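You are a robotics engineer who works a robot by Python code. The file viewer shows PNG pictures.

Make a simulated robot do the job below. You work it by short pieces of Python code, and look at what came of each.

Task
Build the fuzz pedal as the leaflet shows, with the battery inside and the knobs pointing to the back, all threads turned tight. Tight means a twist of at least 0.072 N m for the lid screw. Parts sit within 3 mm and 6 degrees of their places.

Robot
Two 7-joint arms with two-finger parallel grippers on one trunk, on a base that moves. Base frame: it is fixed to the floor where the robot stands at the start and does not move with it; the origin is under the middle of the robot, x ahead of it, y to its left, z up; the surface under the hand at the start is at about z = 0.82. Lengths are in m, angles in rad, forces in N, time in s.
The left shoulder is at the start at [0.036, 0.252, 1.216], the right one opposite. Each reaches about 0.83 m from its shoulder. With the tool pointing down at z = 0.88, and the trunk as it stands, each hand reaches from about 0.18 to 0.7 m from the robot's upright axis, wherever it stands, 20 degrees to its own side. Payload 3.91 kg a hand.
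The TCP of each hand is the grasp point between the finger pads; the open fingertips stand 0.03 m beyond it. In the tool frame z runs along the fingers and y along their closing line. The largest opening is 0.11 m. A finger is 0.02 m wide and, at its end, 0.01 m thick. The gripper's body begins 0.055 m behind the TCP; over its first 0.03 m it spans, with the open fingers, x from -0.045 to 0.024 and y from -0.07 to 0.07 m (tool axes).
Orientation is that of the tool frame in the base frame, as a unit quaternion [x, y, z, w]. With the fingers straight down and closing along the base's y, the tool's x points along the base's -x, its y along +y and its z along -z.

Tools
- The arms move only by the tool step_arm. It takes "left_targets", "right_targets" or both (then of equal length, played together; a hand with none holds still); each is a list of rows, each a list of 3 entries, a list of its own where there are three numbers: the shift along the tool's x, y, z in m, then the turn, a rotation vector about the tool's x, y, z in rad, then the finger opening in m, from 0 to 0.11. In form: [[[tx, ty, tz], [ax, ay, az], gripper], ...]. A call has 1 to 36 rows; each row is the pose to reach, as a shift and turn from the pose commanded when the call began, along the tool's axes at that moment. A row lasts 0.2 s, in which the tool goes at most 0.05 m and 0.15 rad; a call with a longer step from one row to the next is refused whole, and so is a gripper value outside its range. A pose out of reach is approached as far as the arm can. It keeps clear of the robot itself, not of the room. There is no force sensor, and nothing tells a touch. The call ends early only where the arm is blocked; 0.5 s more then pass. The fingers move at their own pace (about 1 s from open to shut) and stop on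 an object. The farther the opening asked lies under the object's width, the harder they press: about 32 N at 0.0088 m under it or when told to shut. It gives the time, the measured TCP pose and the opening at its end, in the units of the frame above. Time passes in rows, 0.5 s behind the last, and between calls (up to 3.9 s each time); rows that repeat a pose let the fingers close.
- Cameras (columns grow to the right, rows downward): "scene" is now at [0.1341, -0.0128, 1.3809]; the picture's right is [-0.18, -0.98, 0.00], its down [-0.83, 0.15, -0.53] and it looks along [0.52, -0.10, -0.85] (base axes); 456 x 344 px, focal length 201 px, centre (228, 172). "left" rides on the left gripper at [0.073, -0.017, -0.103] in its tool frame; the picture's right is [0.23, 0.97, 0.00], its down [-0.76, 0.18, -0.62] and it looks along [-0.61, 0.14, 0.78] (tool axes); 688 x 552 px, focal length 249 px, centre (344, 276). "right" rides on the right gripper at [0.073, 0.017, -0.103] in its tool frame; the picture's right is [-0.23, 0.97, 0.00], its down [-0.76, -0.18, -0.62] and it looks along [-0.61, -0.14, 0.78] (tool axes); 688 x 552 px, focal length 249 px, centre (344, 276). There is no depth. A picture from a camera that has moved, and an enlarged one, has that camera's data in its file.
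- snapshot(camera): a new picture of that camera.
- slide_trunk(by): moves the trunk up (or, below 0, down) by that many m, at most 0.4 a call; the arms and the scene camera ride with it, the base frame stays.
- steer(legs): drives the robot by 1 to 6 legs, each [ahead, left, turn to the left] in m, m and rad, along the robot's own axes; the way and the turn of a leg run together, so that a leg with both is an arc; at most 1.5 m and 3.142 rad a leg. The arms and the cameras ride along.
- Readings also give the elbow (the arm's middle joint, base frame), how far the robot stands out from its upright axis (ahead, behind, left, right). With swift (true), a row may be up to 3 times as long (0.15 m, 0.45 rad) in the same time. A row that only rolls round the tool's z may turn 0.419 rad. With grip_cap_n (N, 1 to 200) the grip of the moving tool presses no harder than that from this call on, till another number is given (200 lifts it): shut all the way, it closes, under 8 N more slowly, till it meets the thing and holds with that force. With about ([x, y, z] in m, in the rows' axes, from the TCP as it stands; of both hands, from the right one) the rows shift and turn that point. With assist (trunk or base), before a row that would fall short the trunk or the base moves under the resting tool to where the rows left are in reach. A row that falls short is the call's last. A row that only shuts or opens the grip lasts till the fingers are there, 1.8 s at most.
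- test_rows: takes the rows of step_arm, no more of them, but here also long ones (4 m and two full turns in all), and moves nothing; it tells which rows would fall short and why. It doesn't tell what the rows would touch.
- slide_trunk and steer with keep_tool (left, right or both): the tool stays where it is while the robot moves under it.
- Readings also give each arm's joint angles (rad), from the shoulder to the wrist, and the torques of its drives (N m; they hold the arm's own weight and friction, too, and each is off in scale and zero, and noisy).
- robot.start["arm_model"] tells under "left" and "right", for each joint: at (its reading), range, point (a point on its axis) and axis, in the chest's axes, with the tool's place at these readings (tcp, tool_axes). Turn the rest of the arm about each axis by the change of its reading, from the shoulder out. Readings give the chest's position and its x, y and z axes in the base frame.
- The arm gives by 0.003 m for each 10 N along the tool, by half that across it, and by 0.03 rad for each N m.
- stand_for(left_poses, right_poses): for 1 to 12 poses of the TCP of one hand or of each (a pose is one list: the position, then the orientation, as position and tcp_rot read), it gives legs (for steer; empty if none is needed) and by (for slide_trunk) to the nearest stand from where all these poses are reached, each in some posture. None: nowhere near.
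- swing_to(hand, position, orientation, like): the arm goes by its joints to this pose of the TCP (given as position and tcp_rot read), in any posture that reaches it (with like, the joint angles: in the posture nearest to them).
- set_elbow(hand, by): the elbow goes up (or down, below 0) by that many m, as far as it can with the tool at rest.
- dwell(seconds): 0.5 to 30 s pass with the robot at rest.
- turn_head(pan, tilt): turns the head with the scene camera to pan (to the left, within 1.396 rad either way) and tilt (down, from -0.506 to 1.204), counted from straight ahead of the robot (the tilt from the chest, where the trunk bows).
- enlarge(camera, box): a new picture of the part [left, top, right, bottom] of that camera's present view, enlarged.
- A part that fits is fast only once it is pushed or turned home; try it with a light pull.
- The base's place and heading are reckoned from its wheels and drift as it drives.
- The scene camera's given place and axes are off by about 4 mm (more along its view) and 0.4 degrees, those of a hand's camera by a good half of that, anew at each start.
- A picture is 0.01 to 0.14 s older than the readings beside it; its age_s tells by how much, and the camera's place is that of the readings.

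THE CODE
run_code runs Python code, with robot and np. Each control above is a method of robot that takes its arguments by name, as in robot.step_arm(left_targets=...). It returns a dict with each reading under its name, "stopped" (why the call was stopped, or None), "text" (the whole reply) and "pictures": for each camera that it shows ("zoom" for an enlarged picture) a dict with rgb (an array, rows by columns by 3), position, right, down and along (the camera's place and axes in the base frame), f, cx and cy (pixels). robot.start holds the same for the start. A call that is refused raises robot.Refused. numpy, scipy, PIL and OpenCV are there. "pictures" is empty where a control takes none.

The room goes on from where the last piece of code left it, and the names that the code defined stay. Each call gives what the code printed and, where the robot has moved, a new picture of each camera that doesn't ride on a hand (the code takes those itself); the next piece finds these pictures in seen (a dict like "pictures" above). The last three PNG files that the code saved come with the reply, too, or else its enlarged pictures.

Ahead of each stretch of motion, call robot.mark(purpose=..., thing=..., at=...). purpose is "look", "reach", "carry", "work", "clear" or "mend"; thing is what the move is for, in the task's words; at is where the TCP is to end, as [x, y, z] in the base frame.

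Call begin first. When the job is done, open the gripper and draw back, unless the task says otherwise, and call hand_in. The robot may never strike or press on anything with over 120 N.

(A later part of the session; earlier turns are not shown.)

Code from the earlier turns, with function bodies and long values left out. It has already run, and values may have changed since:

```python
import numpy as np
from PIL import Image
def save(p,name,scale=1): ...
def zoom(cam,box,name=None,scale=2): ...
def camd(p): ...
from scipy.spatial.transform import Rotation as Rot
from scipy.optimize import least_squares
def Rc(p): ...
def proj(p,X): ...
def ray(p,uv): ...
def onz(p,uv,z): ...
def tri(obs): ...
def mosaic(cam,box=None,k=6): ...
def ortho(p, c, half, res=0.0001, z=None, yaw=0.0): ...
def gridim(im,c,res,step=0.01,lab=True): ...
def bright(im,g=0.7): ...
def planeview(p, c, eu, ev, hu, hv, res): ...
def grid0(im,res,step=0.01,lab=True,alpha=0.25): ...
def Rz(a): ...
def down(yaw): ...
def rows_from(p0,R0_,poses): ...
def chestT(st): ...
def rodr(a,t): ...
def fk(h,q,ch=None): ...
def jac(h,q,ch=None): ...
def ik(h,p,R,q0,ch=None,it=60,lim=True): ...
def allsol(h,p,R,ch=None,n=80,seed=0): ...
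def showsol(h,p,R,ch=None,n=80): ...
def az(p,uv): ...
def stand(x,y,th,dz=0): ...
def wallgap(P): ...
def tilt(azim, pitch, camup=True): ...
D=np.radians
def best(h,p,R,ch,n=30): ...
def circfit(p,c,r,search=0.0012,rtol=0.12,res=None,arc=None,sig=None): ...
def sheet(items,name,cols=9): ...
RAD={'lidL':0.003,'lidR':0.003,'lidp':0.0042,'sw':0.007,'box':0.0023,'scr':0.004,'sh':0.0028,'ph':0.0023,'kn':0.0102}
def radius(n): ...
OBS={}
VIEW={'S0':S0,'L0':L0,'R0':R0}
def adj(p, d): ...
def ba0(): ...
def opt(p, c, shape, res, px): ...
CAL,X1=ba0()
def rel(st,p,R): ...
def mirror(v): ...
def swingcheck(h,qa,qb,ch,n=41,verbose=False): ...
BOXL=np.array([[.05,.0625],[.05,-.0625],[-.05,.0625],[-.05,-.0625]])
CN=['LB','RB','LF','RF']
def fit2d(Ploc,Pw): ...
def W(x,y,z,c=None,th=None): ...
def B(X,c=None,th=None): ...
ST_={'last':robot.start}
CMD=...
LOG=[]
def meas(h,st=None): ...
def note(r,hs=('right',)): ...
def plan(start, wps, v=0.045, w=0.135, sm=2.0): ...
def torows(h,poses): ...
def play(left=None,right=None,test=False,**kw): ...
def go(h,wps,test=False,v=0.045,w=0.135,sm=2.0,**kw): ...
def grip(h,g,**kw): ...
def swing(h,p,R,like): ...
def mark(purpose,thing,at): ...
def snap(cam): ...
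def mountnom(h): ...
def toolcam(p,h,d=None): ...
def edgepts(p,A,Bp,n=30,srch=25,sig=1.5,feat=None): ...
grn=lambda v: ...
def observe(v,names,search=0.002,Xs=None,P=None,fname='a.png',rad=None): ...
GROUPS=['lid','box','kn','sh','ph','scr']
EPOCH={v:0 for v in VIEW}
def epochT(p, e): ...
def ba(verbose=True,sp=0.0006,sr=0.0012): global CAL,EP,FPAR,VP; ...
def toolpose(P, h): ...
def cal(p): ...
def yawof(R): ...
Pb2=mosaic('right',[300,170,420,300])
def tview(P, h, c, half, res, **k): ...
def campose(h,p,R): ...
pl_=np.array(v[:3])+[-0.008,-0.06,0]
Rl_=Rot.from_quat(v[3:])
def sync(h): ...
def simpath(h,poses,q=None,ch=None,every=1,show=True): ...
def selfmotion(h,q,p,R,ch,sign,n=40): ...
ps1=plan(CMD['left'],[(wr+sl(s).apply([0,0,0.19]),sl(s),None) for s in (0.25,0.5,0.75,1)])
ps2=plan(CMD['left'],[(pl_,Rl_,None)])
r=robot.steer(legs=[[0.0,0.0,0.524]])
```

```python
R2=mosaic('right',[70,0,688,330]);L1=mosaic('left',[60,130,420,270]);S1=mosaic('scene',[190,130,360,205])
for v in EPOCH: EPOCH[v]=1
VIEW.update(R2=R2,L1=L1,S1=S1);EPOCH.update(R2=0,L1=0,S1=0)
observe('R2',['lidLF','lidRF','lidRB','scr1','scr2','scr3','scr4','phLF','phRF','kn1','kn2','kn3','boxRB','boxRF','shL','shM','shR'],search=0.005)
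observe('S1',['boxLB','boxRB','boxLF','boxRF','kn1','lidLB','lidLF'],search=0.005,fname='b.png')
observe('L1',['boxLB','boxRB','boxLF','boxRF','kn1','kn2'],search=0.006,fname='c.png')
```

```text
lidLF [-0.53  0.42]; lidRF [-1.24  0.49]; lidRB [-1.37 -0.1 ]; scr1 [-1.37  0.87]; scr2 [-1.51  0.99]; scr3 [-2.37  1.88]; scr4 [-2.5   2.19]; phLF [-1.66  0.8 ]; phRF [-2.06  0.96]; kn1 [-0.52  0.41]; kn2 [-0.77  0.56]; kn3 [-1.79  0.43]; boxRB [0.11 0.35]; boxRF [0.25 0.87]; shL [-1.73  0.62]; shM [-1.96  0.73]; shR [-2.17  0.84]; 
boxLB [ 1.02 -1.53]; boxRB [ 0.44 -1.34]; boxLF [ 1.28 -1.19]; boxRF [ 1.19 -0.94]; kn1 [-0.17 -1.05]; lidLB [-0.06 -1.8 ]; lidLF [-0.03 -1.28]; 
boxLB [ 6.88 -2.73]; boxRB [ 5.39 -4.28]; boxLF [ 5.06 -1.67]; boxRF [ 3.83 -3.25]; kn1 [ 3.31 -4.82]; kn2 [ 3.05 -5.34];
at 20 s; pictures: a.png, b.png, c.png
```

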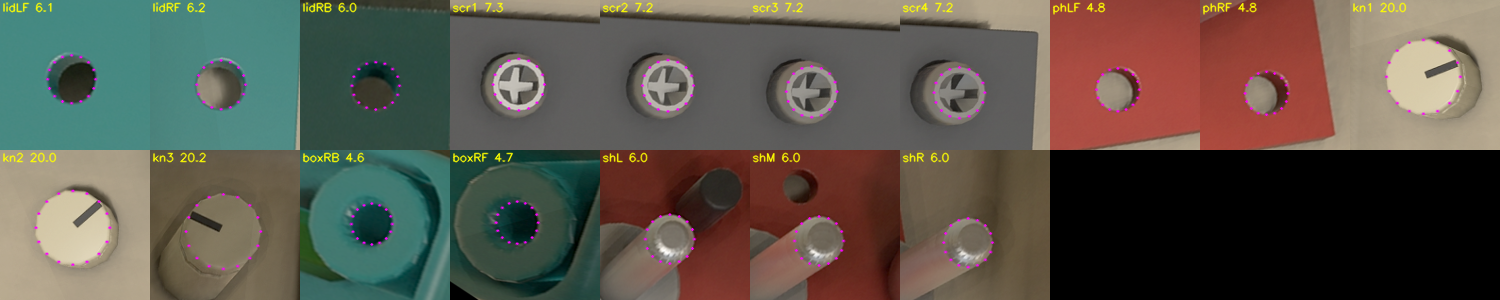

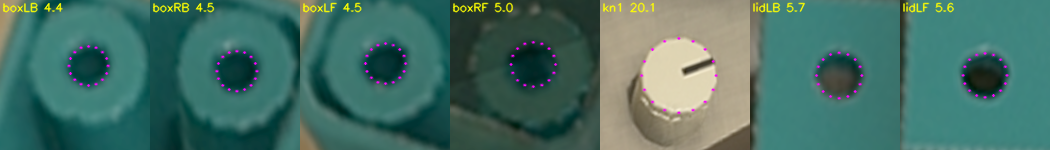

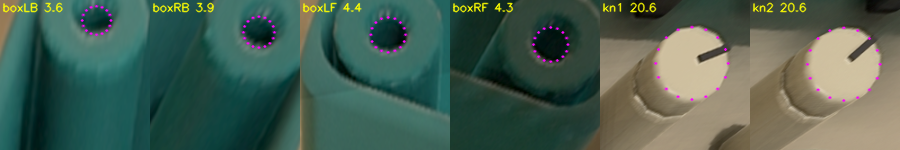

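```python
ba()
bc,bth,e=fit2d(BOXL,np.array([X1['box'+n] for n in CN]));ZB=X1['boxLB'][2];print(bc,np.degrees(bth),e*1000,ZB)
for v,h in (('R2','right'),('L1','left')):
    tp,tR=toolpose(VP[v],h);print(v,tp,yawof(tR),tR.apply([0,0,1]),'reading',meas(h)[0])
# commanded pose before the turn, carried along by the base
print('fk',fk('right',ST_['last']['right_joint angles'],chestT(ST_['last']))[0])
```

```text
rms 0.344 finger [ 0.7868 -0.154  -0.0738] epochs [array([ 0.2332, -1.1444, -4.4736])]
scene [ 1.52  4.04 -4.18  3.48  1.58 -0.67] [1.07 1.21 1.02 1.82 1.65 1.24]
left [ 0.16 -0.11 -1.25 -0.23  0.04  1.81] [0.22 0.44 0.8  1.27 1.16 0.71]
right [-0.51 -1.32  1.11  0.54  0.24 -2.55] [0.19 0.44 0.79 1.14 1.06 0.76]
S0 [0.2  0.06 0.05 0.1  0.31 0.09] px 0.21 0.48 boxRF
L0 [-0.18  0.54 -0.32 -1.06  0.21 -0.04] px 0.17 0.58 sw
R0 [ 0.54 -1.02  0.77  0.25  0.14  0.03] px 0.2 0.87 sw
R1 [-0.19  0.12 -0.25 -0.97  0.17 -0.04] px 0.16 0.3 kn1
R2 [-0.88  0.42 -0.25  0.84 -0.54 -0.97] px 0.23 0.66 kn1
L1 [ 0.64 -0.36 -0.09  1.4  -0.29 -0.11] px 0.21 0.32 boxRF
S1 [-0.13  0.06 -0.18  0.08 -0.22 -0.13] px 0.25 0.76 boxRF
lidLB [ 0.573  -0.1023  0.8428] [0.78 0.64 0.75]
lidRB [ 0.5666 -0.2271  0.8427] [0.8  0.65 0.75]
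lidLF [ 0.4732 -0.0971  0.8428] [0.76 0.61 0.75]
lidRF [ 0.4668 -0.222   0.8428] [0.79 0.62 0.75]
lidpL [ 0.5497 -0.1276  0.8428] [0.78 0.63 0.75]
lidpM [ 0.5479 -0.1636  0.8428] [0.79 0.64 0.75]
lidpR [ 0.546  -0.1995  0.8427] [0.79 0.64 0.75]
sw [ 0.4835 -0.1602  0.8651] [0.78 0.62 0.77]
boxLB [0.5265 0.1493 0.8606] [0.8  0.61 0.75]
boxRB [0.4847 0.0316 0.8605] [0.77 0.6  0.74]
boxLF [0.4323 0.1829 0.8606] [0.81 0.6  0.74]
boxRF [0.3905 0.0651 0.8606] [0.77 0.59 0.73]
scr1 [ 0.4252 -0.2523  0.839 ] [0.8  0.62 0.77]
scr2 [ 0.4237 -0.2823  0.839 ] [0.81 0.63 0.77]
shL [ 0.4797 -0.279   0.855 ] [0.81 0.63 0.76]
shM [ 0.4855 -0.3145  0.855 ] [0.83 0.64 0.76]
shR [ 0.4912 -0.35    0.855 ] [0.85 0.66 0.76]
phLF [ 0.4657 -0.2995  0.8247] [0.83 0.64 0.78]
phRF [ 0.4758 -0.3616  0.8247] [0.86 0.67 0.79]
phRB [ 0.505  -0.3295  0.8247] [0.85 0.67 0.78]
kn1 [ 0.4318 -0.1016  0.8396] [0.76 0.6  0.74]
kn2 [ 0.4264 -0.1508  0.8396] [0.77 0.61 0.75]
kn3 [ 0.5488 -0.3078  0.8396] [0.84 0.67 0.75]
scr3 [ 0.4221 -0.3122  0.839 ] [0.83 0.64 0.77]
scr4 [ 0.4206 -0.3422  0.839 ] [0.84 0.65 0.77]
[0.4585 0.1072] -19.579106436385814 [0.1045 0.0162 0.0564 0.0612] 0.8606016604326638
R2 [ 0.4759 -0.1731  0.9587] 28.998773429831424 [-0.001  -0.0011 -1.    ] reading [ 0.476  -0.1732  0.9589]
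L1 [0.3095 0.1739 0.9503] -15.083332893645155 [ 0.5957 -0.1595 -0.7872] reading [0.3096 0.1731 0.9507]
fk [ 0.4749 -0.174   0.9598]
at 20 s; pictures: none, as the robot has not moved
```

```python
tp,tR=toolpose(VP['R2'],'right');CMD['right']=[tp,down(D(29.0)),0.0]
tp,tR=toolpose(VP['L1'],'left');CMD['left']=[tp,tR,0.11]
Rh=down(bth-np.pi/2)
ps=plan(CMD['right'],[(W(-0.028,0,0.935),Rh,0.0),(W(-0.028,0,0.880),Rh,0.0,0.02)],w=0.145)
simpath('right',ps,every=3);play(right=ps,test=True)
```

```text
[ 0.93  1.15 -0.71  2.2   1.28 -1.73  0.92] elb [ 0.391 -0.463  1.107] gap 0.78 err 0.0
[ 0.98  0.98 -0.74  2.16  1.21 -1.84  1.37] elb [ 0.407 -0.417  1.073] gap 0.732 err 0.0
[ 1.02  0.79 -0.77  2.1   1.12 -1.94  1.85] elb [ 0.416 -0.361  1.043] gap 0.676 err 0.0
[ 1.04  0.61 -0.78  2.01  1.02 -2.01  2.29] elb [ 0.416 -0.305  1.021] gap 0.62 err 0.0
[ 1.1   0.47 -0.85  1.9   0.97 -2.01  2.75] elb [ 0.418 -0.256  1.018] gap 0.571 err 0.0
[ 1.05  0.27 -0.77  1.72  0.78 -2.01  3.  ] elb [ 0.392 -0.201  0.994] gap 0.52 err 0.0254
[ 0.88 -0.04 -0.51  1.56  0.29 -2.01  3.  ] elb [ 0.313 -0.134  0.954] gap 0.463 err 0.043
[ 0.83 -0.05 -0.51  1.55  0.24 -2.01  3.  ] elb [ 0.3   -0.136  0.945] gap 0.467 err 0.0181
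22 rows: right hand would fall short: row 16, 17, 18, 19, 20, 21, 22 (row 16: joint 6, 7 at its end (1 is at the shoulder); short by 0.018 m and 0.157 rad; another posture of the arm reaches the last pose; with assist the robot looks for a place from which the rows are in reach)
at 20 s; pictures: scene
```

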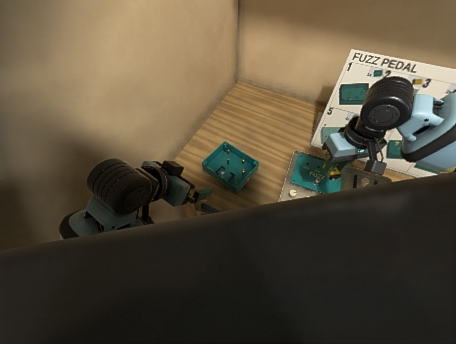

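```python
ch=chestT(ST_['last'])
for z in (0.935,0.862):
    print(z)
    s=[x for x in allsol('right',W(-0.028,0,z),Rh,ch,150) if x[0][5]<0];s.sort(key=lambda x:x[1][2])
    for q,e,mg in s[::max(1,len(s)//9)]:print('  ',q.round(2),e.round(3),round(mg,2))
def yawpath(p0,p1,y0,y1,g=None,n=4,v=None,w=0.145):
    return [(np.array(p0)+(np.array(p1)-np.array(p0))*s,down(y0+(y1-y0)*s),g,v,w) for s in np.arange(1,n+1)/n]
ps=plan(CMD['right'],yawpath(CMD['right'][0],W(-0.028,0,0.935),D(29),bth+1.5*np.pi)+[(W(-0.028,0,0.880),Rh,0.0,0.02)])
simpath('right',ps,every=3);play(right=ps,test=True)
```

```text
0.935
   [ 1.16  0.21 -0.89  1.64  0.84 -2.   -2.83] [ 0.401 -0.17   1.016] 0.01
   [ 1.27  0.29 -1.05  1.64  0.99 -1.89 -2.74] [ 0.424 -0.181  1.044] 0.12
   [ 1.3   0.3  -1.09  1.64  1.03 -1.86 -2.72] [ 0.43  -0.183  1.052] 0.15
   [ 1.33  0.32 -1.13  1.64  1.06 -1.83 -2.7 ] [ 0.435 -0.185  1.06 ] 0.18
   [ 1.41  0.35 -1.24  1.64  1.14 -1.75 -2.66] [ 0.446 -0.189  1.081] 0.25
   [ 1.41  0.35 -1.24  1.64  1.15 -1.75 -2.66] [ 0.447 -0.189  1.083] 0.26
   [ 1.53  0.38 -1.41  1.64  1.27 -1.63 -2.62] [ 0.46  -0.191  1.117] 0.38
   [ 2.21  0.17 -2.32  1.64  1.95 -0.9  -2.64] [ 0.443 -0.131  1.309] 0.24
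   [ 2.25  0.13 -2.39  1.64  2.02 -0.84 -2.68] [ 0.435 -0.122  1.321] 0.18
0.862
   [ 0.7  -0.4  -0.14  1.55 -0.34 -2.01  2.58] [ 0.21  -0.071  0.948] 0.0
   [ 0.7  -0.4  -0.13  1.55 -0.34 -2.01  2.58] [ 0.21  -0.071  0.948] 0.0
   [ 0.7  -0.4  -0.13  1.55 -0.34 -2.01  2.58] [ 0.21  -0.071  0.948] 0.0
   [ 0.7  -0.4  -0.13  1.55 -0.34 -2.01  2.58] [ 0.21  -0.071  0.948] 0.0
   [ 0.7  -0.4  -0.13  1.55 -0.34 -2.01  2.58] [ 0.21  -0.071  0.948] 0.0
   [ 0.7  -0.4  -0.13  1.55 -0.34 -2.01  2.58] [ 0.21  -0.071  0.948] 0.0
   [ 1.07  0.22 -0.95  1.55  0.76 -1.84 -2.89] [ 0.385 -0.183  0.993] 0.11
   [ 1.16  0.28 -1.09  1.55  0.88 -1.75 -2.81] [ 0.406 -0.189  1.015] 0.19
   [ 1.34  0.34 -1.34  1.55  1.07 -1.6  -2.7 ] [ 0.436 -0.192  1.059] 0.3
   [ 2.16  0.   -2.56  1.55  2.08 -0.65 -2.71] [ 0.424 -0.083  1.287] 0.01
[ 0.93  1.16 -0.72  2.2   1.28 -1.73  0.84] elb [ 0.391 -0.464  1.109] gap 0.782 err 0.0
[ 1.    1.07 -0.78  2.18  1.25 -1.77  0.51] elb [ 0.404 -0.438  1.093] gap 0.754 err 0.0
[ 1.07  0.97 -0.86  2.15  1.22 -1.8   0.14] elb [ 0.417 -0.408  1.083] gap 0.722 err 0.0
[ 1.14  0.88 -0.93  2.11  1.2  -1.82 -0.23] elb [ 0.429 -0.377  1.077] gap 0.691 err 0.0
[ 1.21  0.8  -1.01  2.05  1.19 -1.81 -0.61] elb [ 0.439 -0.347  1.075] gap 0.659 err 0.0
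[ 1.27  0.71 -1.09  1.99  1.19 -1.8  -0.99] elb [ 0.447 -0.316  1.076] gap 0.628 err 0.0
[ 1.33  0.63 -1.16  1.92  1.19 -1.78 -1.38] elb [ 0.453 -0.285  1.081] gap 0.596 err 0.0
[ 1.39  0.55 -1.23  1.84  1.19 -1.75 -1.78] elb [ 0.457 -0.255  1.087] gap 0.565 err 0.0
[ 1.44  0.46 -1.29  1.75  1.21 -1.71 -2.19] elb [ 0.458 -0.223  1.095] gap 0.534 err 0.0
[ 1.48  0.38 -1.34  1.65  1.22 -1.67 -2.58] elb [ 0.456 -0.194  1.101] gap 0.506 err 0.0
[ 1.42  0.36 -1.39  1.59  1.15 -1.59 -2.66] elb [ 0.447 -0.192  1.082] gap 0.504 err 0.0
[ 1.41  0.36 -1.4   1.58  1.15 -1.58 -2.66] elb [ 0.446 -0.192  1.08 ] gap 0.504 err 0.0
32 rows: every row is in reach
at 20 s; pictures: scene
```

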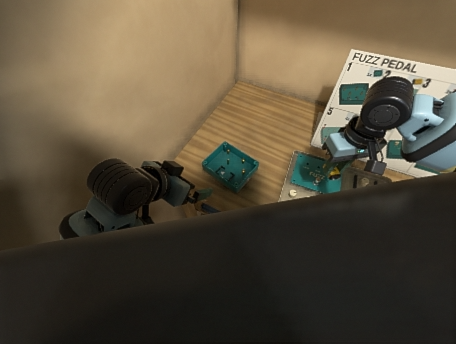

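```python
mark('carry','battery',W(-0.028,0,0.880))
r=play(right=ps)
RD_={}
def addview(v,cam,box):
    P=mosaic(cam,box);VIEW[v]=P;EPOCH[v]=0
    if cam!='scene': RD_[v]=(meas(cam),list(CMD[cam]))
    return P
R3=addview('R3','right',[130,60,560,345]);save(R3,'a.png',0.55)
```

```text
TEXT ["right joints allow a turn about the tool's z of: [5.934, -0.349]"]
t=27.2 right [0.4312 0.116  0.8794] err mm [-0.9 -0.6 -0.6] mrad [-3.5  4.9  0.7] g 0.0248
   q [ 1.431  0.367 -1.421  1.59   1.169 -1.564 -2.655] elbow [0.4511, -0.1907, 1.0828] tq [18.93, -0.74, 7.28, 2.38, -0.15, 0.24, -0.06]
at 27 s; pictures: scene, a.png
```

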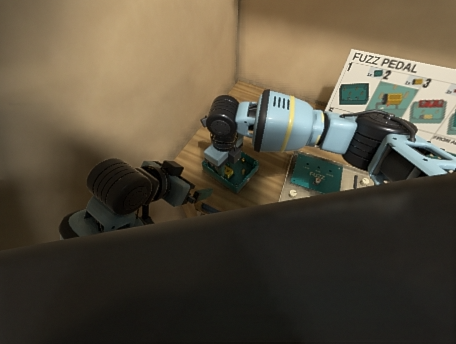

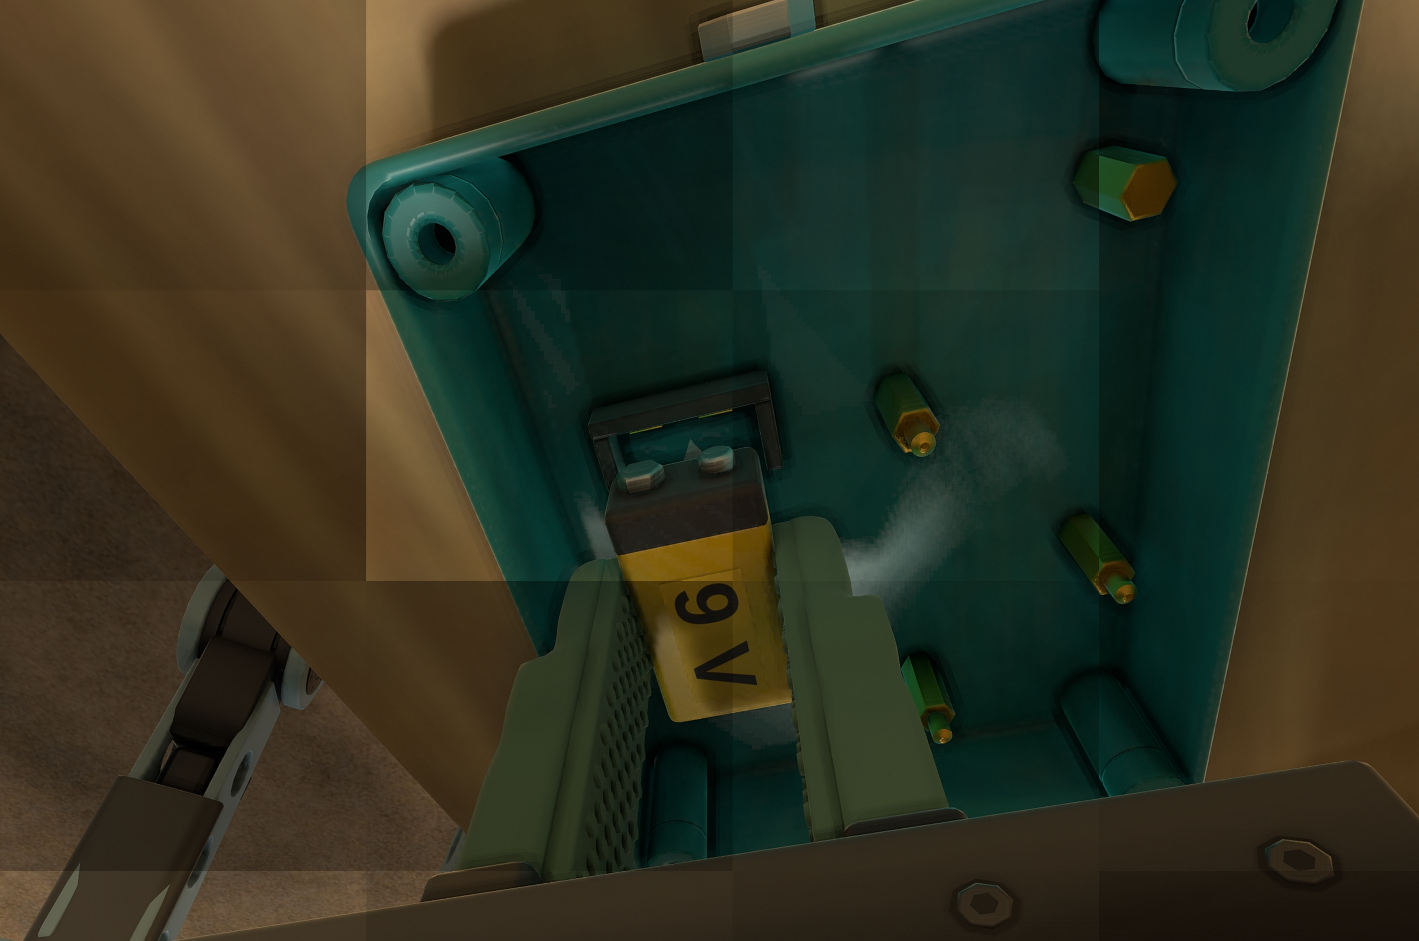

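```python
R3=addview('R3','right',[200,20,580,345])
RAD['peg']=0.002;RAD['sup']=0.0036
# pins: triangulate the round end (where the cone begins) from the earlier views
for n,xy in dict(pegLF=(0.011,0.0165),pegRF=(0.011,-0.046),pegRB=(0.0445,-0.0195)).items(): X1[n]=W(xy[0],xy[1],0.8565)
X1['sup']=W(0.0445,0.0435,0.8508)
observe('R3',['boxLF','boxLB','pegLF','pegRF','pegRB','sup'],search=0.002)
observe('L0',['pegLF','pegRF','pegRB','sup'],P=VP['L0'],search=0.0015,fname='b.png')
observe('R0',['pegLF','pegRF','pegRB','sup'],P=VP['R0'],search=0.0015,fname='c.png')
```

```text
boxLF [1.95 0.4 ]; boxLB [1.79 0.62]; pegLF [2.02 1.65]; pegRF [1.06 1.95]; pegRB [1.72 1.72]; sup [1.17 2.01]; 
pegLF [-1.01 -1.36]; pegRF [-0.39  0.05]; pegRB [-0.96 -0.18]; sup [-0.38 -0.3 ]; 
pegLF [-3.18 -3.52]; pegRF [-1.3  -4.18]; pegRB [-1.67 -3.9 ]; sup [0.34 0.73];
at 27 s; pictures: a.png, b.png, c.png
```

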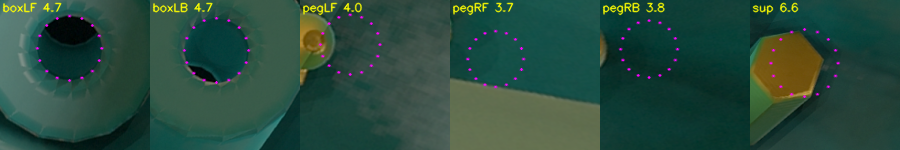

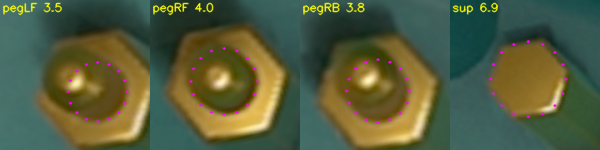

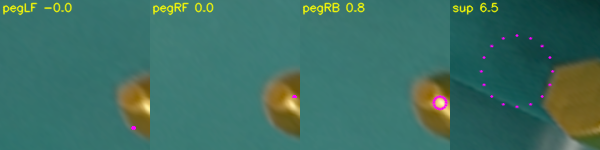

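```python
for n,xy in dict(pegLF=(0.0105,0.0165),pegRF=(0.0105,-0.045),pegRB=(0.0445,-0.019)).items(): X1[n]=W(xy[0],xy[1],0.8516)
X1['sup']=W(0.0445,0.0435,0.8443);RAD['sup']=0.0034
observe('R3',['boxLF','boxLB','pegLF','pegRF','pegRB','sup'],search=0.0028)
observe('L0',['pegLF','pegRF','pegRB','sup'],P=VP['L0'],search=0.0015,fname='b.png')
observe('R0',['pegLF','pegRF','pegRB','sup'],P=VP['R0'],search=0.0015,fname='c.png')
```

```text
boxLF [1.95 0.4 ]; boxLB [1.8  0.61]; pegLF [2.82 2.17]; pegRF [2.51 1.28]; pegRB [2.48 2.06]; sup [3.02 1.58]; 
pegLF [-0.84 -1.21]; pegRF [ 0.12 -0.58]; pegRB [-1.48 -1.02]; sup [1.08 1.47]; 
pegLF [0.67 0.42]; pegRF [ 0.19 -0.92]; pegRB [ 0.46 -0.01]; sup [1.28 1.81];
at 27 s; pictures: a.png, b.png, c.png
```

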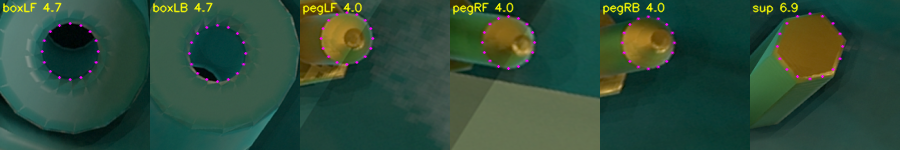

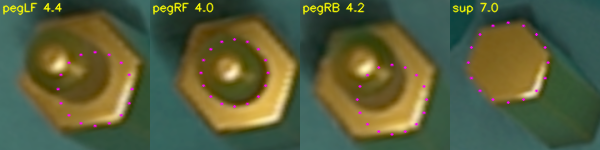

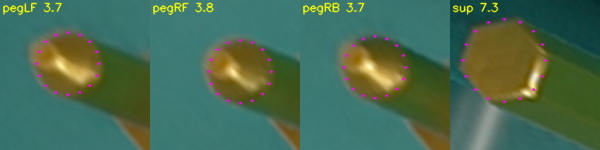

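```python
for k in [('L0','pegLF'),('L0','pegRF'),('L0','pegRB'),('R0','sup')]:OBS.pop(k,None)
GROUPS.append('peg')
RD_['R0']=(meas('right',robot.start),None);RD_['L0']=(meas('left',robot.start),None);RD_['R1']=(meas('right',LOG[0]),None)
l_=[l for l in LOG if l['time_s']==20.5][0];RD_['R2']=(meas('right',l_),None);RD_['L1']=(meas('left',l_),None)
# fold the reading into each view's given pose: mean of two noisy measures
GIVEN={}
def fuse(P,rd,h):
    t,M=mountnom(h);Rg=Rot.from_matrix(Rc(P)@M.T);pg=np.array(P['position'])-Rg.apply(t)
    dp=rd[0]-pg;dr=(rd[1]*Rg.inv()).as_rotvec()
    R=Rot.from_rotvec(0.35*dr)*Rg;p=pg+0.5*dp
    Q=dict(P);Q['position']=p+R.apply(t);Q['right'],Q['down'],Q['along']=(R.as_matrix()@M).T
    return Q,dp,dr
for v,(rd,c) in RD_.items():
    GIVEN.setdefault(v,VIEW[v]);VIEW[v],dp,dr=fuse(GIVEN[v],rd,GIVEN[v]['cam']);print(v,(dp*1000).round(1),(dr*1000).round(1))
ba(verbose=False,sp=0.0005)
bc,bth,e=fit2d(BOXL,np.array([X1['box'+n] for n in CN]));ZB=X1['boxLB'][2];print(bc,np.degrees(bth),e*1000,ZB)
for n in ['pegLF','pegRF','pegRB','sup']:print(n,B(X1[n]))
tp,tR=toolpose(VP['R3'],'right');print('tcp',tp,B(tp),yawof(tR)-np.degrees(bth),tR.apply([0,0,1]),'cmd',CMD['right'][0],'read',meas('right')[0])
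print('battery centre',B(tp+tR.apply([0,0,0.039])))
ims=[grid0(bright(ortho(VP[v],W(-0.028,0,0.834),(0.025,0.035),0.0001,yaw=bth),0.5),0.0001,0.005) for v in ('R3','L0','R0','S1')]
Image.fromarray(np.vstack([np.hstack(ims[:2]),np.hstack(ims[2:])])).save('a.png')
```

```text
R3 [-2.4 -0.7  0.1] [-1.6 -0.1  0.8]
R0 [-0.3  0.6 -1.1] [0.5 0.9 2. ]
L0 [-0.  -0.1  2.3] [ 0.2  1.5 -0.5]
R1 [ 0.6 -0.   1.2] [-0.8 -1.8  3.2]
R2 [ 0.4 -1.   0.6] [-0.1 -0.4  1.7]
L1 [-0.1 -0.3 -0.2] [ 1.3  1.9 -2.4]
rms 0.318 finger [ 0.6599 -0.0871 -0.0926] epochs [array([ 0.4338, -1.4053, -4.845 ])]
scene [ 1.81  3.97 -4.09  3.75  1.34 -0.96] [1.   1.14 0.78 1.8  1.61 1.2 ]
left [ 0.05 -0.19 -0.85 -1.01  0.59  1.42] [0.21 0.41 0.52 1.26 1.11 0.7 ]
right [-0.46 -1.29  1.48  0.43  0.08 -2.27] [0.18 0.4  0.51 1.04 1.01 0.72]
S0 [ 0.09  0.04  0.06  0.08  0.11 -0.01] px 0.2 0.48 boxRF
L0 [-0.12  0.04  0.22 -1.01  0.09 -0.19] px 0.17 0.57 sw
R0 [ 0.3  -0.34  0.36 -0.1   0.24 -0.14] px 0.18 0.82 sw
R1 [-0.16 -0.15 -0.06 -0.46  0.03  0.21] px 0.17 0.3 kn1
R2 [-0.7   0.43 -0.18  0.8  -0.62 -0.87] px 0.23 0.66 kn1
L1 [ 0.57 -0.17 -0.1   1.32 -0.01 -0.35] px 0.27 0.46 boxLF
S1 [-0.04  0.04 -0.14  0.11 -0.04 -0.05] px 0.24 0.74 boxRF
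R3 [-0.09  0.35 -0.34 -0.27 -0.12  0.23] px 0.16 0.34 boxLF
[0.4589 0.107 ] -19.564372398532566 [0.0501 0.0034 0.0355 0.0369] 0.8605827021245488
pegLF [0.011  0.018  0.8509]
pegRF [ 0.011  -0.045   0.8508]
pegRB [ 0.045  -0.0181  0.8508]
sup [0.045  0.045  0.8451]
tcp [0.4323 0.1163 0.8799] [-0.0283 -0.0001  0.8799] -90.01685911988915 [-0.0051 -0.0027 -1.    ] cmd [0.4321 0.1166 0.88  ] read [0.4312 0.116  0.8794]
battery centre [-0.0284 -0.0003  0.8409]
at 27 s; pictures: a.png
```

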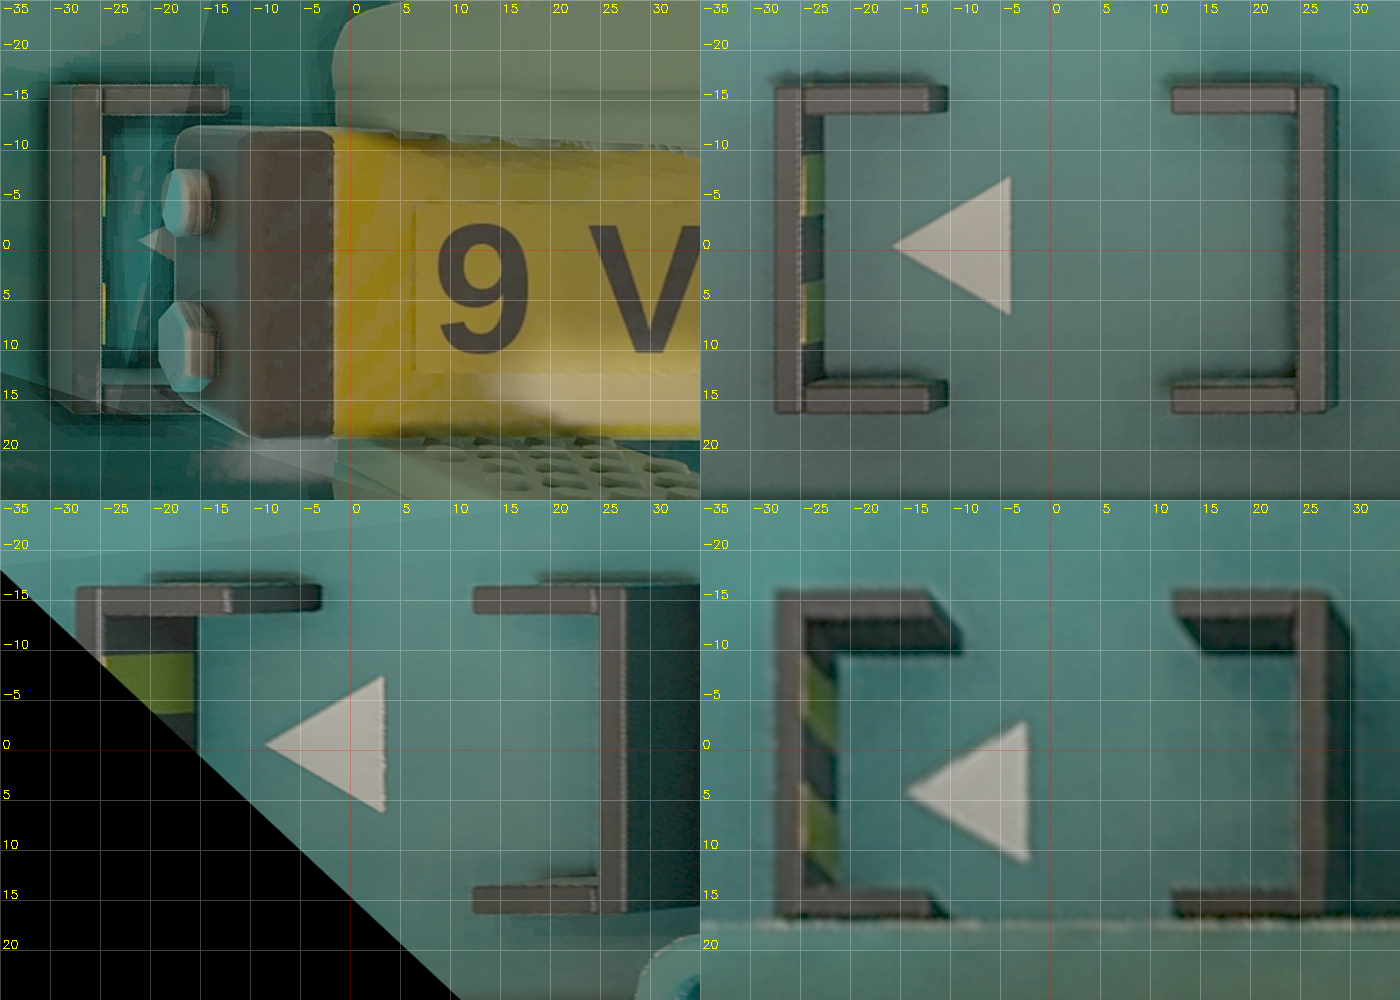

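```python
def resect(P,names,search=0.002,fname=None,rd=None,Xs=None,sp=0.0008,sr=0.0015,rad=None,quiet=False):
    # refine a calibrated picture's pose on known features
    Xs=Xs or X1;uv=[];items=[]
    for n in names:
        X,rr,vis=circfit(P,Xs[n],(rad or {}).get(n) or radius(n),search=search,rtol=0.06);uv.append(proj(P,X));items.append(('%s %.1f'%(n,rr*2000),vis))
    uv=np.array(uv);XX=np.array([Xs[n] for n in names]);lite={k:v for k,v in P.items() if k!='rgb'}
    sig=np.hypot(0.4,0.00006*P['f']/np.linalg.norm(XX-P['position'],axis=1))
    s=least_squares(lambda d:np.r_[((proj(adj(lite,d),XX)-uv)/sig[:,None]).ravel(),d[:3]/sp,d[3:]/sr],np.zeros(6),x_scale=0.001,loss='soft_l1',f_scale=2.0)
    Q=adj(P,s.x)
    if not quiet:print('resect',(s.x*1000).round(2),'px',np.linalg.norm(proj(Q,XX)-uv,axis=1).round(1))
    if fname:sheet(items,fname,10)
    return Q
def look(cam,box,k=6):
    P=mosaic(cam,box,k)
    if cam!='scene':P=fuse(P,meas(cam),cam)[0]
    return cal(P)
def state(P,h='right'):
    tp,tR=toolpose(P,h);print('tcp box',(B(tp)*1000).round(2),'yaw',round(yawof(tR)-np.degrees(bth),2),'tilt',(tR.apply([0,0,1])[:2]*1000).round(1),'minus cmd',((tp-CMD[h][0])*1000).round(2));return tp,tR
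pc=CMD['right'][0]+(W(0.0004,0,0)-W(0,0,0))
mark('carry','battery',[pc[0],pc[1],0.864])
go('right',[([pc[0],pc[1],0.876],None,None,0.004),([pc[0],pc[1],0.862],None,None,0.004)])
P=look('right',[160,0,640,330]);save(P,'a.png',0.5)
P=resect(P,['boxLF','pegLF','pegRB','sup'],fname='b.png');tp,tR=state(P)
```

```text
TEXT ["right joints allow a turn about the tool's z of: [6.109, -0.349]"]
t=28.7 right [0.4327 0.116  0.8723] err mm [ 0.2 -0.5 10.3] mrad [-1.  -5.6 -0.9] g 0.0248
   q [ 1.421  0.36  -1.429  1.571  1.15  -1.55  -2.662] elbow [0.446, -0.1874, 1.079] tq [11.28, -1.32, 2.35, -0.7, -0.4, 1.68, -0.09]
resect [ 0.12 -0.22  0.33  0.71  0.03 -0.07] px [0.2 0.4 0.2 0.4]
tcp box [-27.55   0.05 871.88] yaw -90.02 tilt [ 5.5 -1.4] minus cmd [ 0.51 -0.18  9.88]
at 29 s; pictures: scene, a.png, b.png
```

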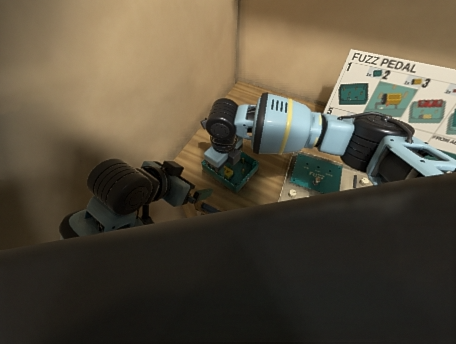

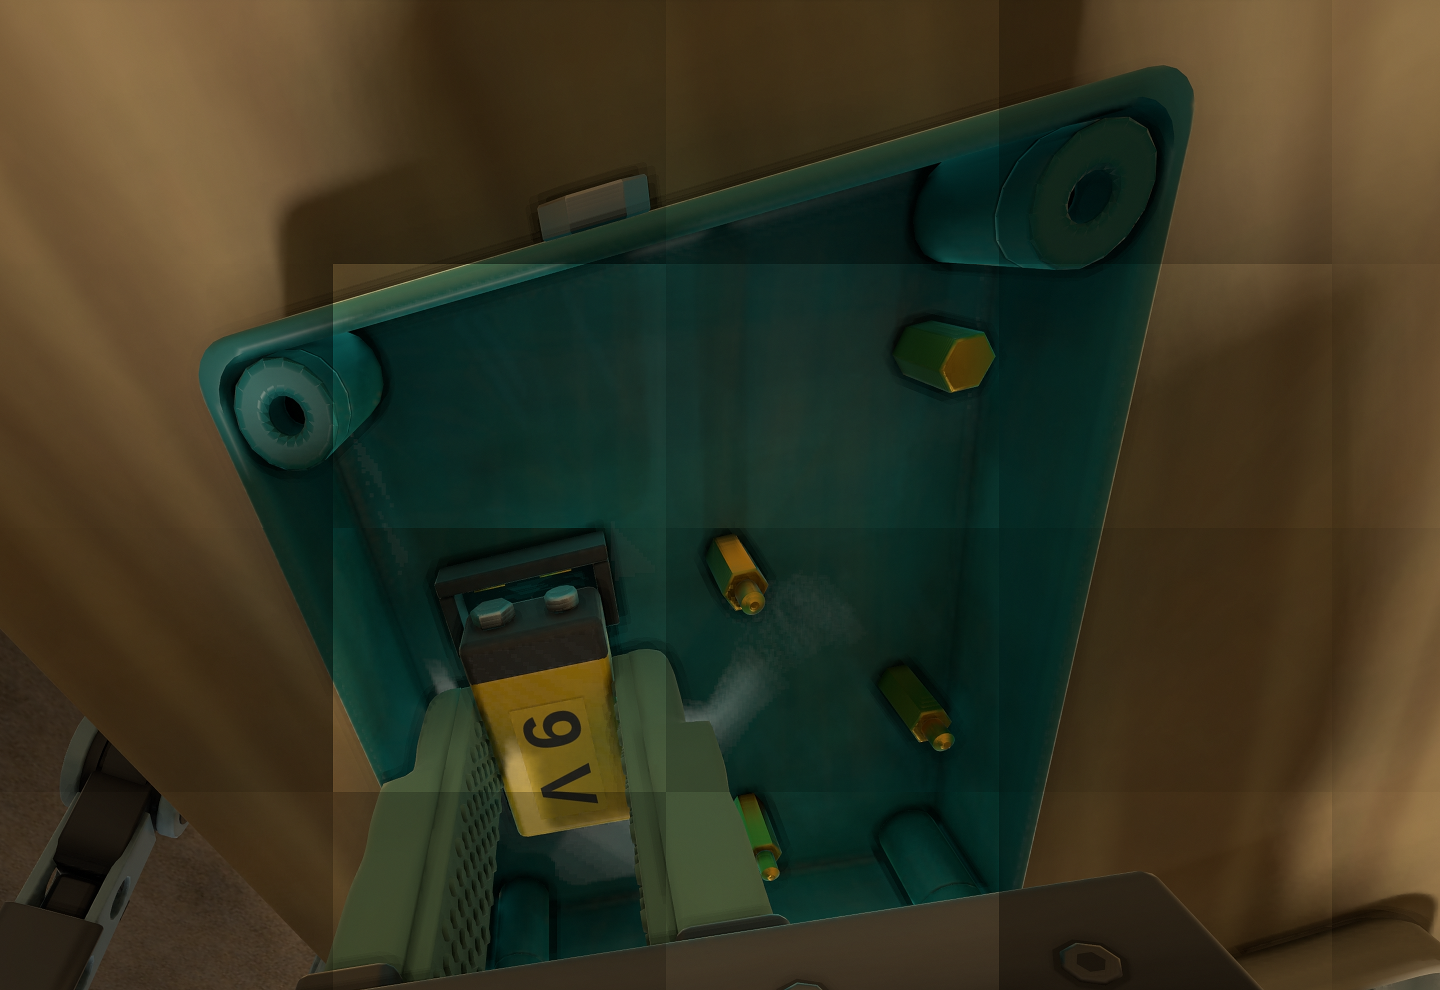

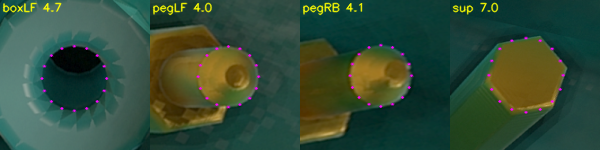

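```python
Pstuck=P
a=grid0(bright(ortho(P,W(-0.028,0,0.834),(0.022,0.035),0.00007,yaw=bth),0.45),0.00007,0.002,alpha=0.15)
Image.fromarray(a).save('a.png')
Image.fromarray(np.hstack([grid0(bright(tview(Q,'right',[0,0,0.0222],0.032,0.0001),0.5),0.0001,0.005) for Q in (Pb2,P)])).save('b.png')
Sx=look('scene',[205,145,255,195]);Sx['rgb']=bright(Sx['rgb'],0.55);save(Sx,'c.png',3)
print(B(tp+tR.apply([0,0,0.0387]))*1000)
```

```text
[-27.3332   0.0706 833.1832]
at 29 s; pictures: a.png, b.png, c.png
```

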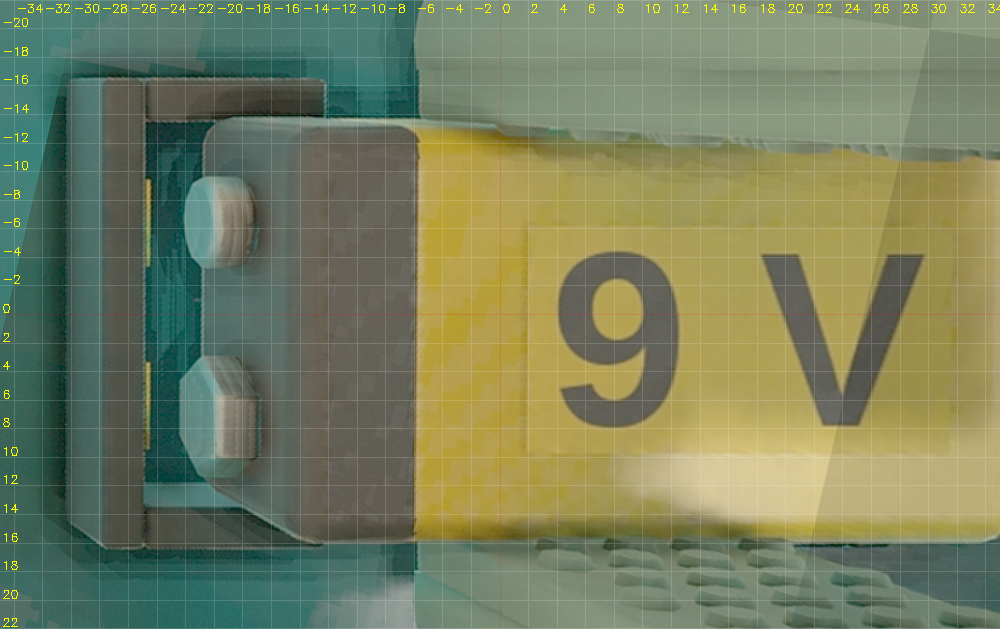

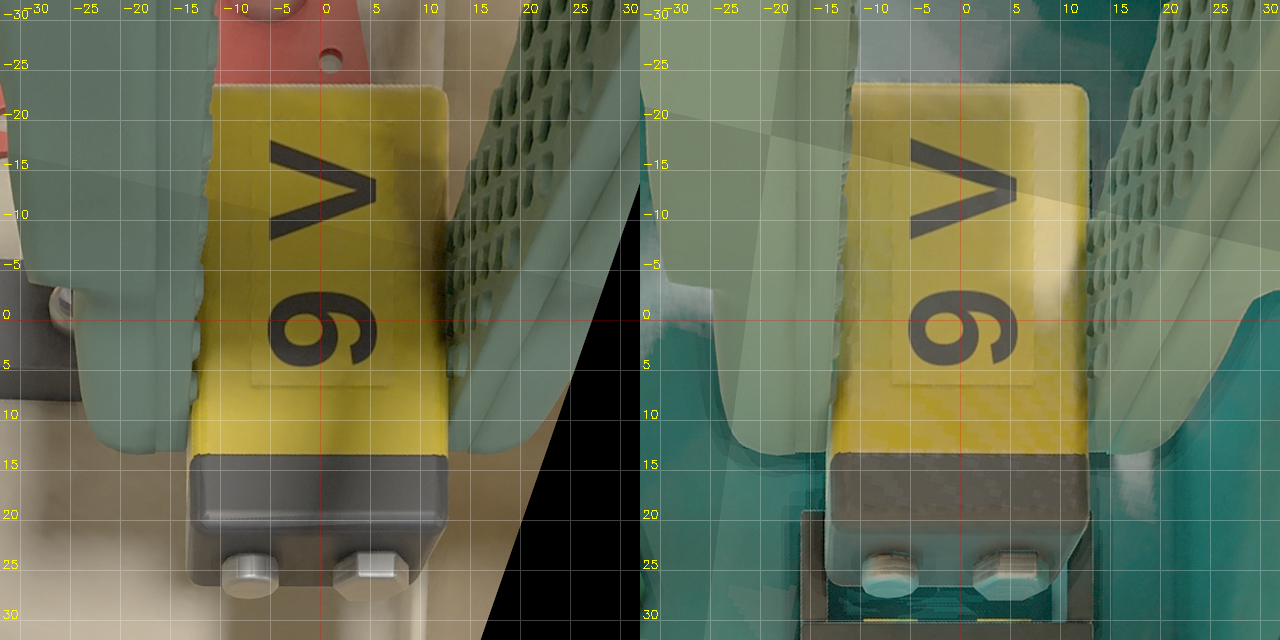

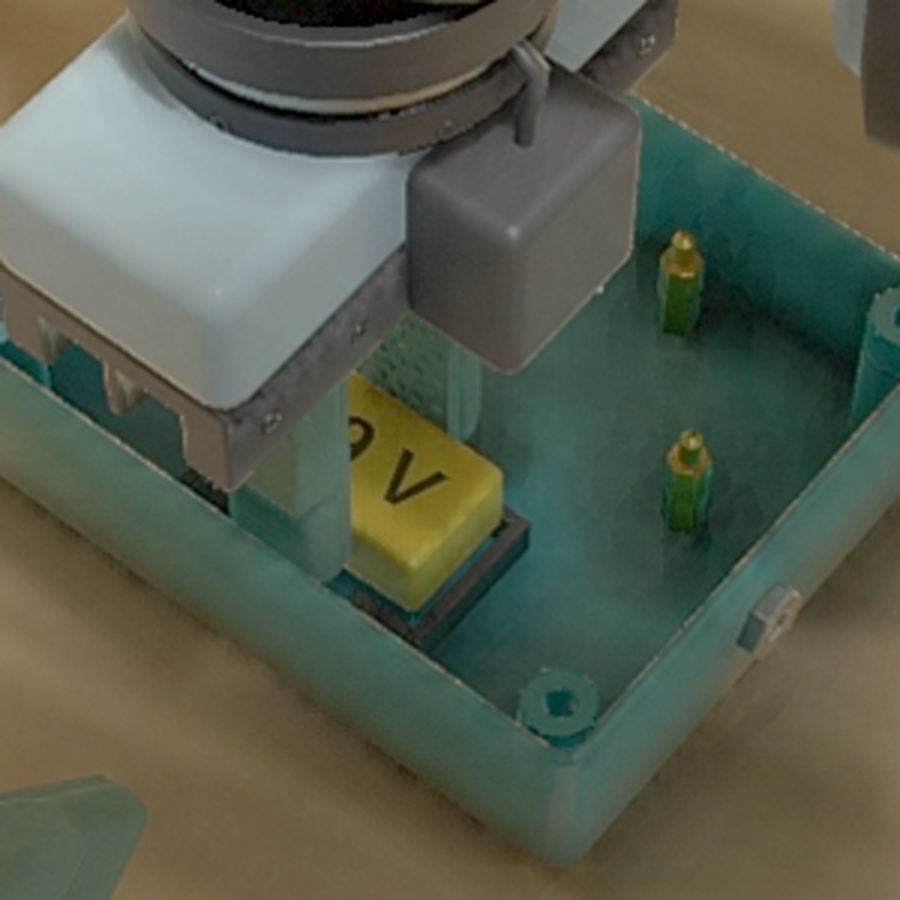

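```python
def dB(x,y,z=0.0): return W(x,y,z)-W(0,0,0)
pc=CMD['right'][0]+dB(-0.0006,0)
mark('mend','battery',[pc[0],pc[1],0.869])
p1=CMD['right'][0].copy()
play(right=[(np.array([p1[0],p1[1],0.869]),Rh,0.0),(np.array([pc[0],pc[1],0.8735]),Rh,0.0),(np.array([pc[0],pc[1],0.8735]),Rh,0.0),(np.array([pc[0],pc[1],0.8715]),Rh,0.0),(np.array([pc[0],pc[1],0.869]),Rh,0.0)])
P=look('right',[160,0,640,330])
P=resect(P,['boxLF','pegLF','pegRB','sup']);tp,tR=state(P);print(B(tp+tR.apply([0,0,0.0387]))*1000)
Image.fromarray(grid0(bright(ortho(P,W(-0.028,0,0.834),(0.022,0.035),0.00007,yaw=bth),0.45),0.00007,0.002,alpha=0.15)).save('a.png')
```

```text
TEXT ["right joints allow a turn about the tool's z of: [6.109, -0.349]"]
t=30.0 right [0.4313 0.1157 0.8714] err mm [-0.6 -1.   2.4] mrad [-1.8  6.1  0.7] g 0.0248
   q [ 1.417  0.361 -1.428  1.573  1.155 -1.55  -2.663] elbow [0.4476, -0.1927, 1.0779] tq [17.83, -0.17, 6.74, 2.62, -0.14, 0.35, -0.02]
resect [ 0.19 -0.63 -0.09  1.02  0.47 -0.59] px [0.3 0.4 0.2 0.4]
tcp box [-28.36   0.02 870.5 ] yaw -89.97 tilt [-5.1 -1.6] minus cmd [ 0.3  -0.13  1.5 ]
[-28.5293  -0.1009 831.8   ]
at 30 s; pictures: scene, a.png
```

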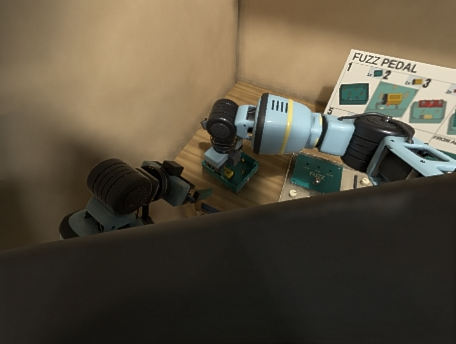

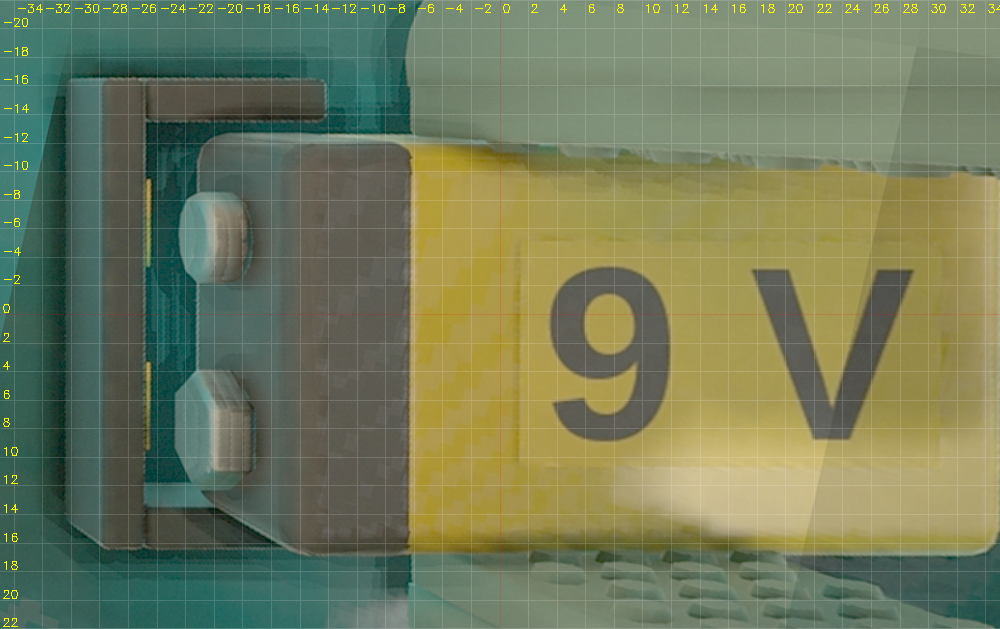

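```python
pc=CMD['right'][0]+dB(0.0003,0)
mark('carry','battery',[pc[0],pc[1],0.864])
go('right',[([pc[0],pc[1],0.8615],None,None,0.003)],sm=1.0)
P=look('right',[160,0,640,330])
P=resect(P,['boxLF','pegLF','pegRB','sup']);tp,tR=state(P);print(B(tp+tR.apply([0,0,0.0387]))*1000)
Image.fromarray(grid0(bright(ortho(P,W(-0.028,0,0.834),(0.022,0.035),0.00007,yaw=bth),0.45),0.00007,0.002,alpha=0.15)).save('a.png')
```

```text
TEXT ["right joints allow a turn about the tool's z of: [6.109, -0.349]"]
t=31.1 right [0.4314 0.1163 0.8633] err mm [-0.8 -0.3  1.8] mrad [-1.8  6.1  0.7] g 0.0248
   q [ 1.408  0.36  -1.433  1.564  1.148 -1.538 -2.667] elbow [0.4465, -0.1909, 1.0777] tq [15.83, -0.37, 6.16, 1.3, -0.03, 0.46, -0.04]
resect [ 0.14  0.46 -0.32  1.19  0.61 -1.05] px [0.5 0.4 0.3 0.6]
tcp box [-28.39  -0.01 864.25] yaw -89.94 tilt [-4.4 -0.9] minus cmd [-0.02 -0.06  2.75]
[-28.5407  -0.103  825.5507]
at 31 s; pictures: scene, a.png
```

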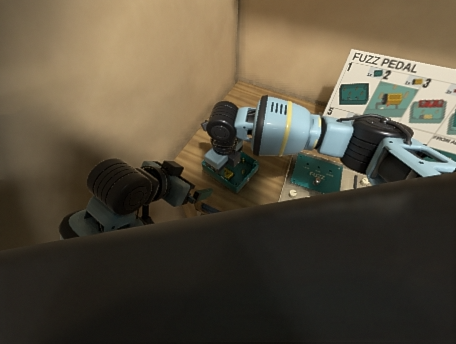

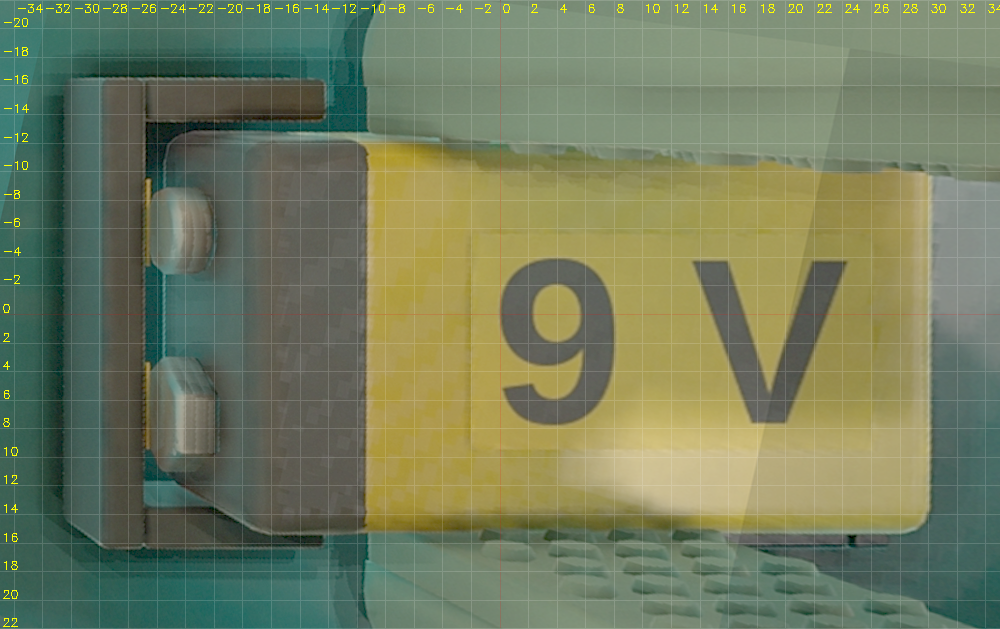

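```python
obs=[]
for v,(u,w) in dict(L0=(-15.8,-0.5),R0=(-8.5,-0.6),S1=(-14.5,4.3),R3=(-21.2,-0.9)).items():
    obs.append((VP[v],proj(VP[v],W(-0.028-w/1000,-u/1000,0.834))))
X,res=tri(obs);print(B(X)*1000,res*1000)
# battery height from the tool view: near top and bottom edges
q=toolcam(P,'right',CAL['right'])
Image.fromarray(grid0(bright(planeview(toolcam(Pb2,'right',CAL['right']),[0.021,0,0.03],[0,1,0],[0,0,1],0.02,0.015,0.00005),0.5),0.00005,0.001,alpha=0.12)).save('a.png')
```

```text
[-28.0375  18.1597 825.2482] [0.1434 0.0516 0.2049 0.0602]
at 31 s; pictures: a.png
```

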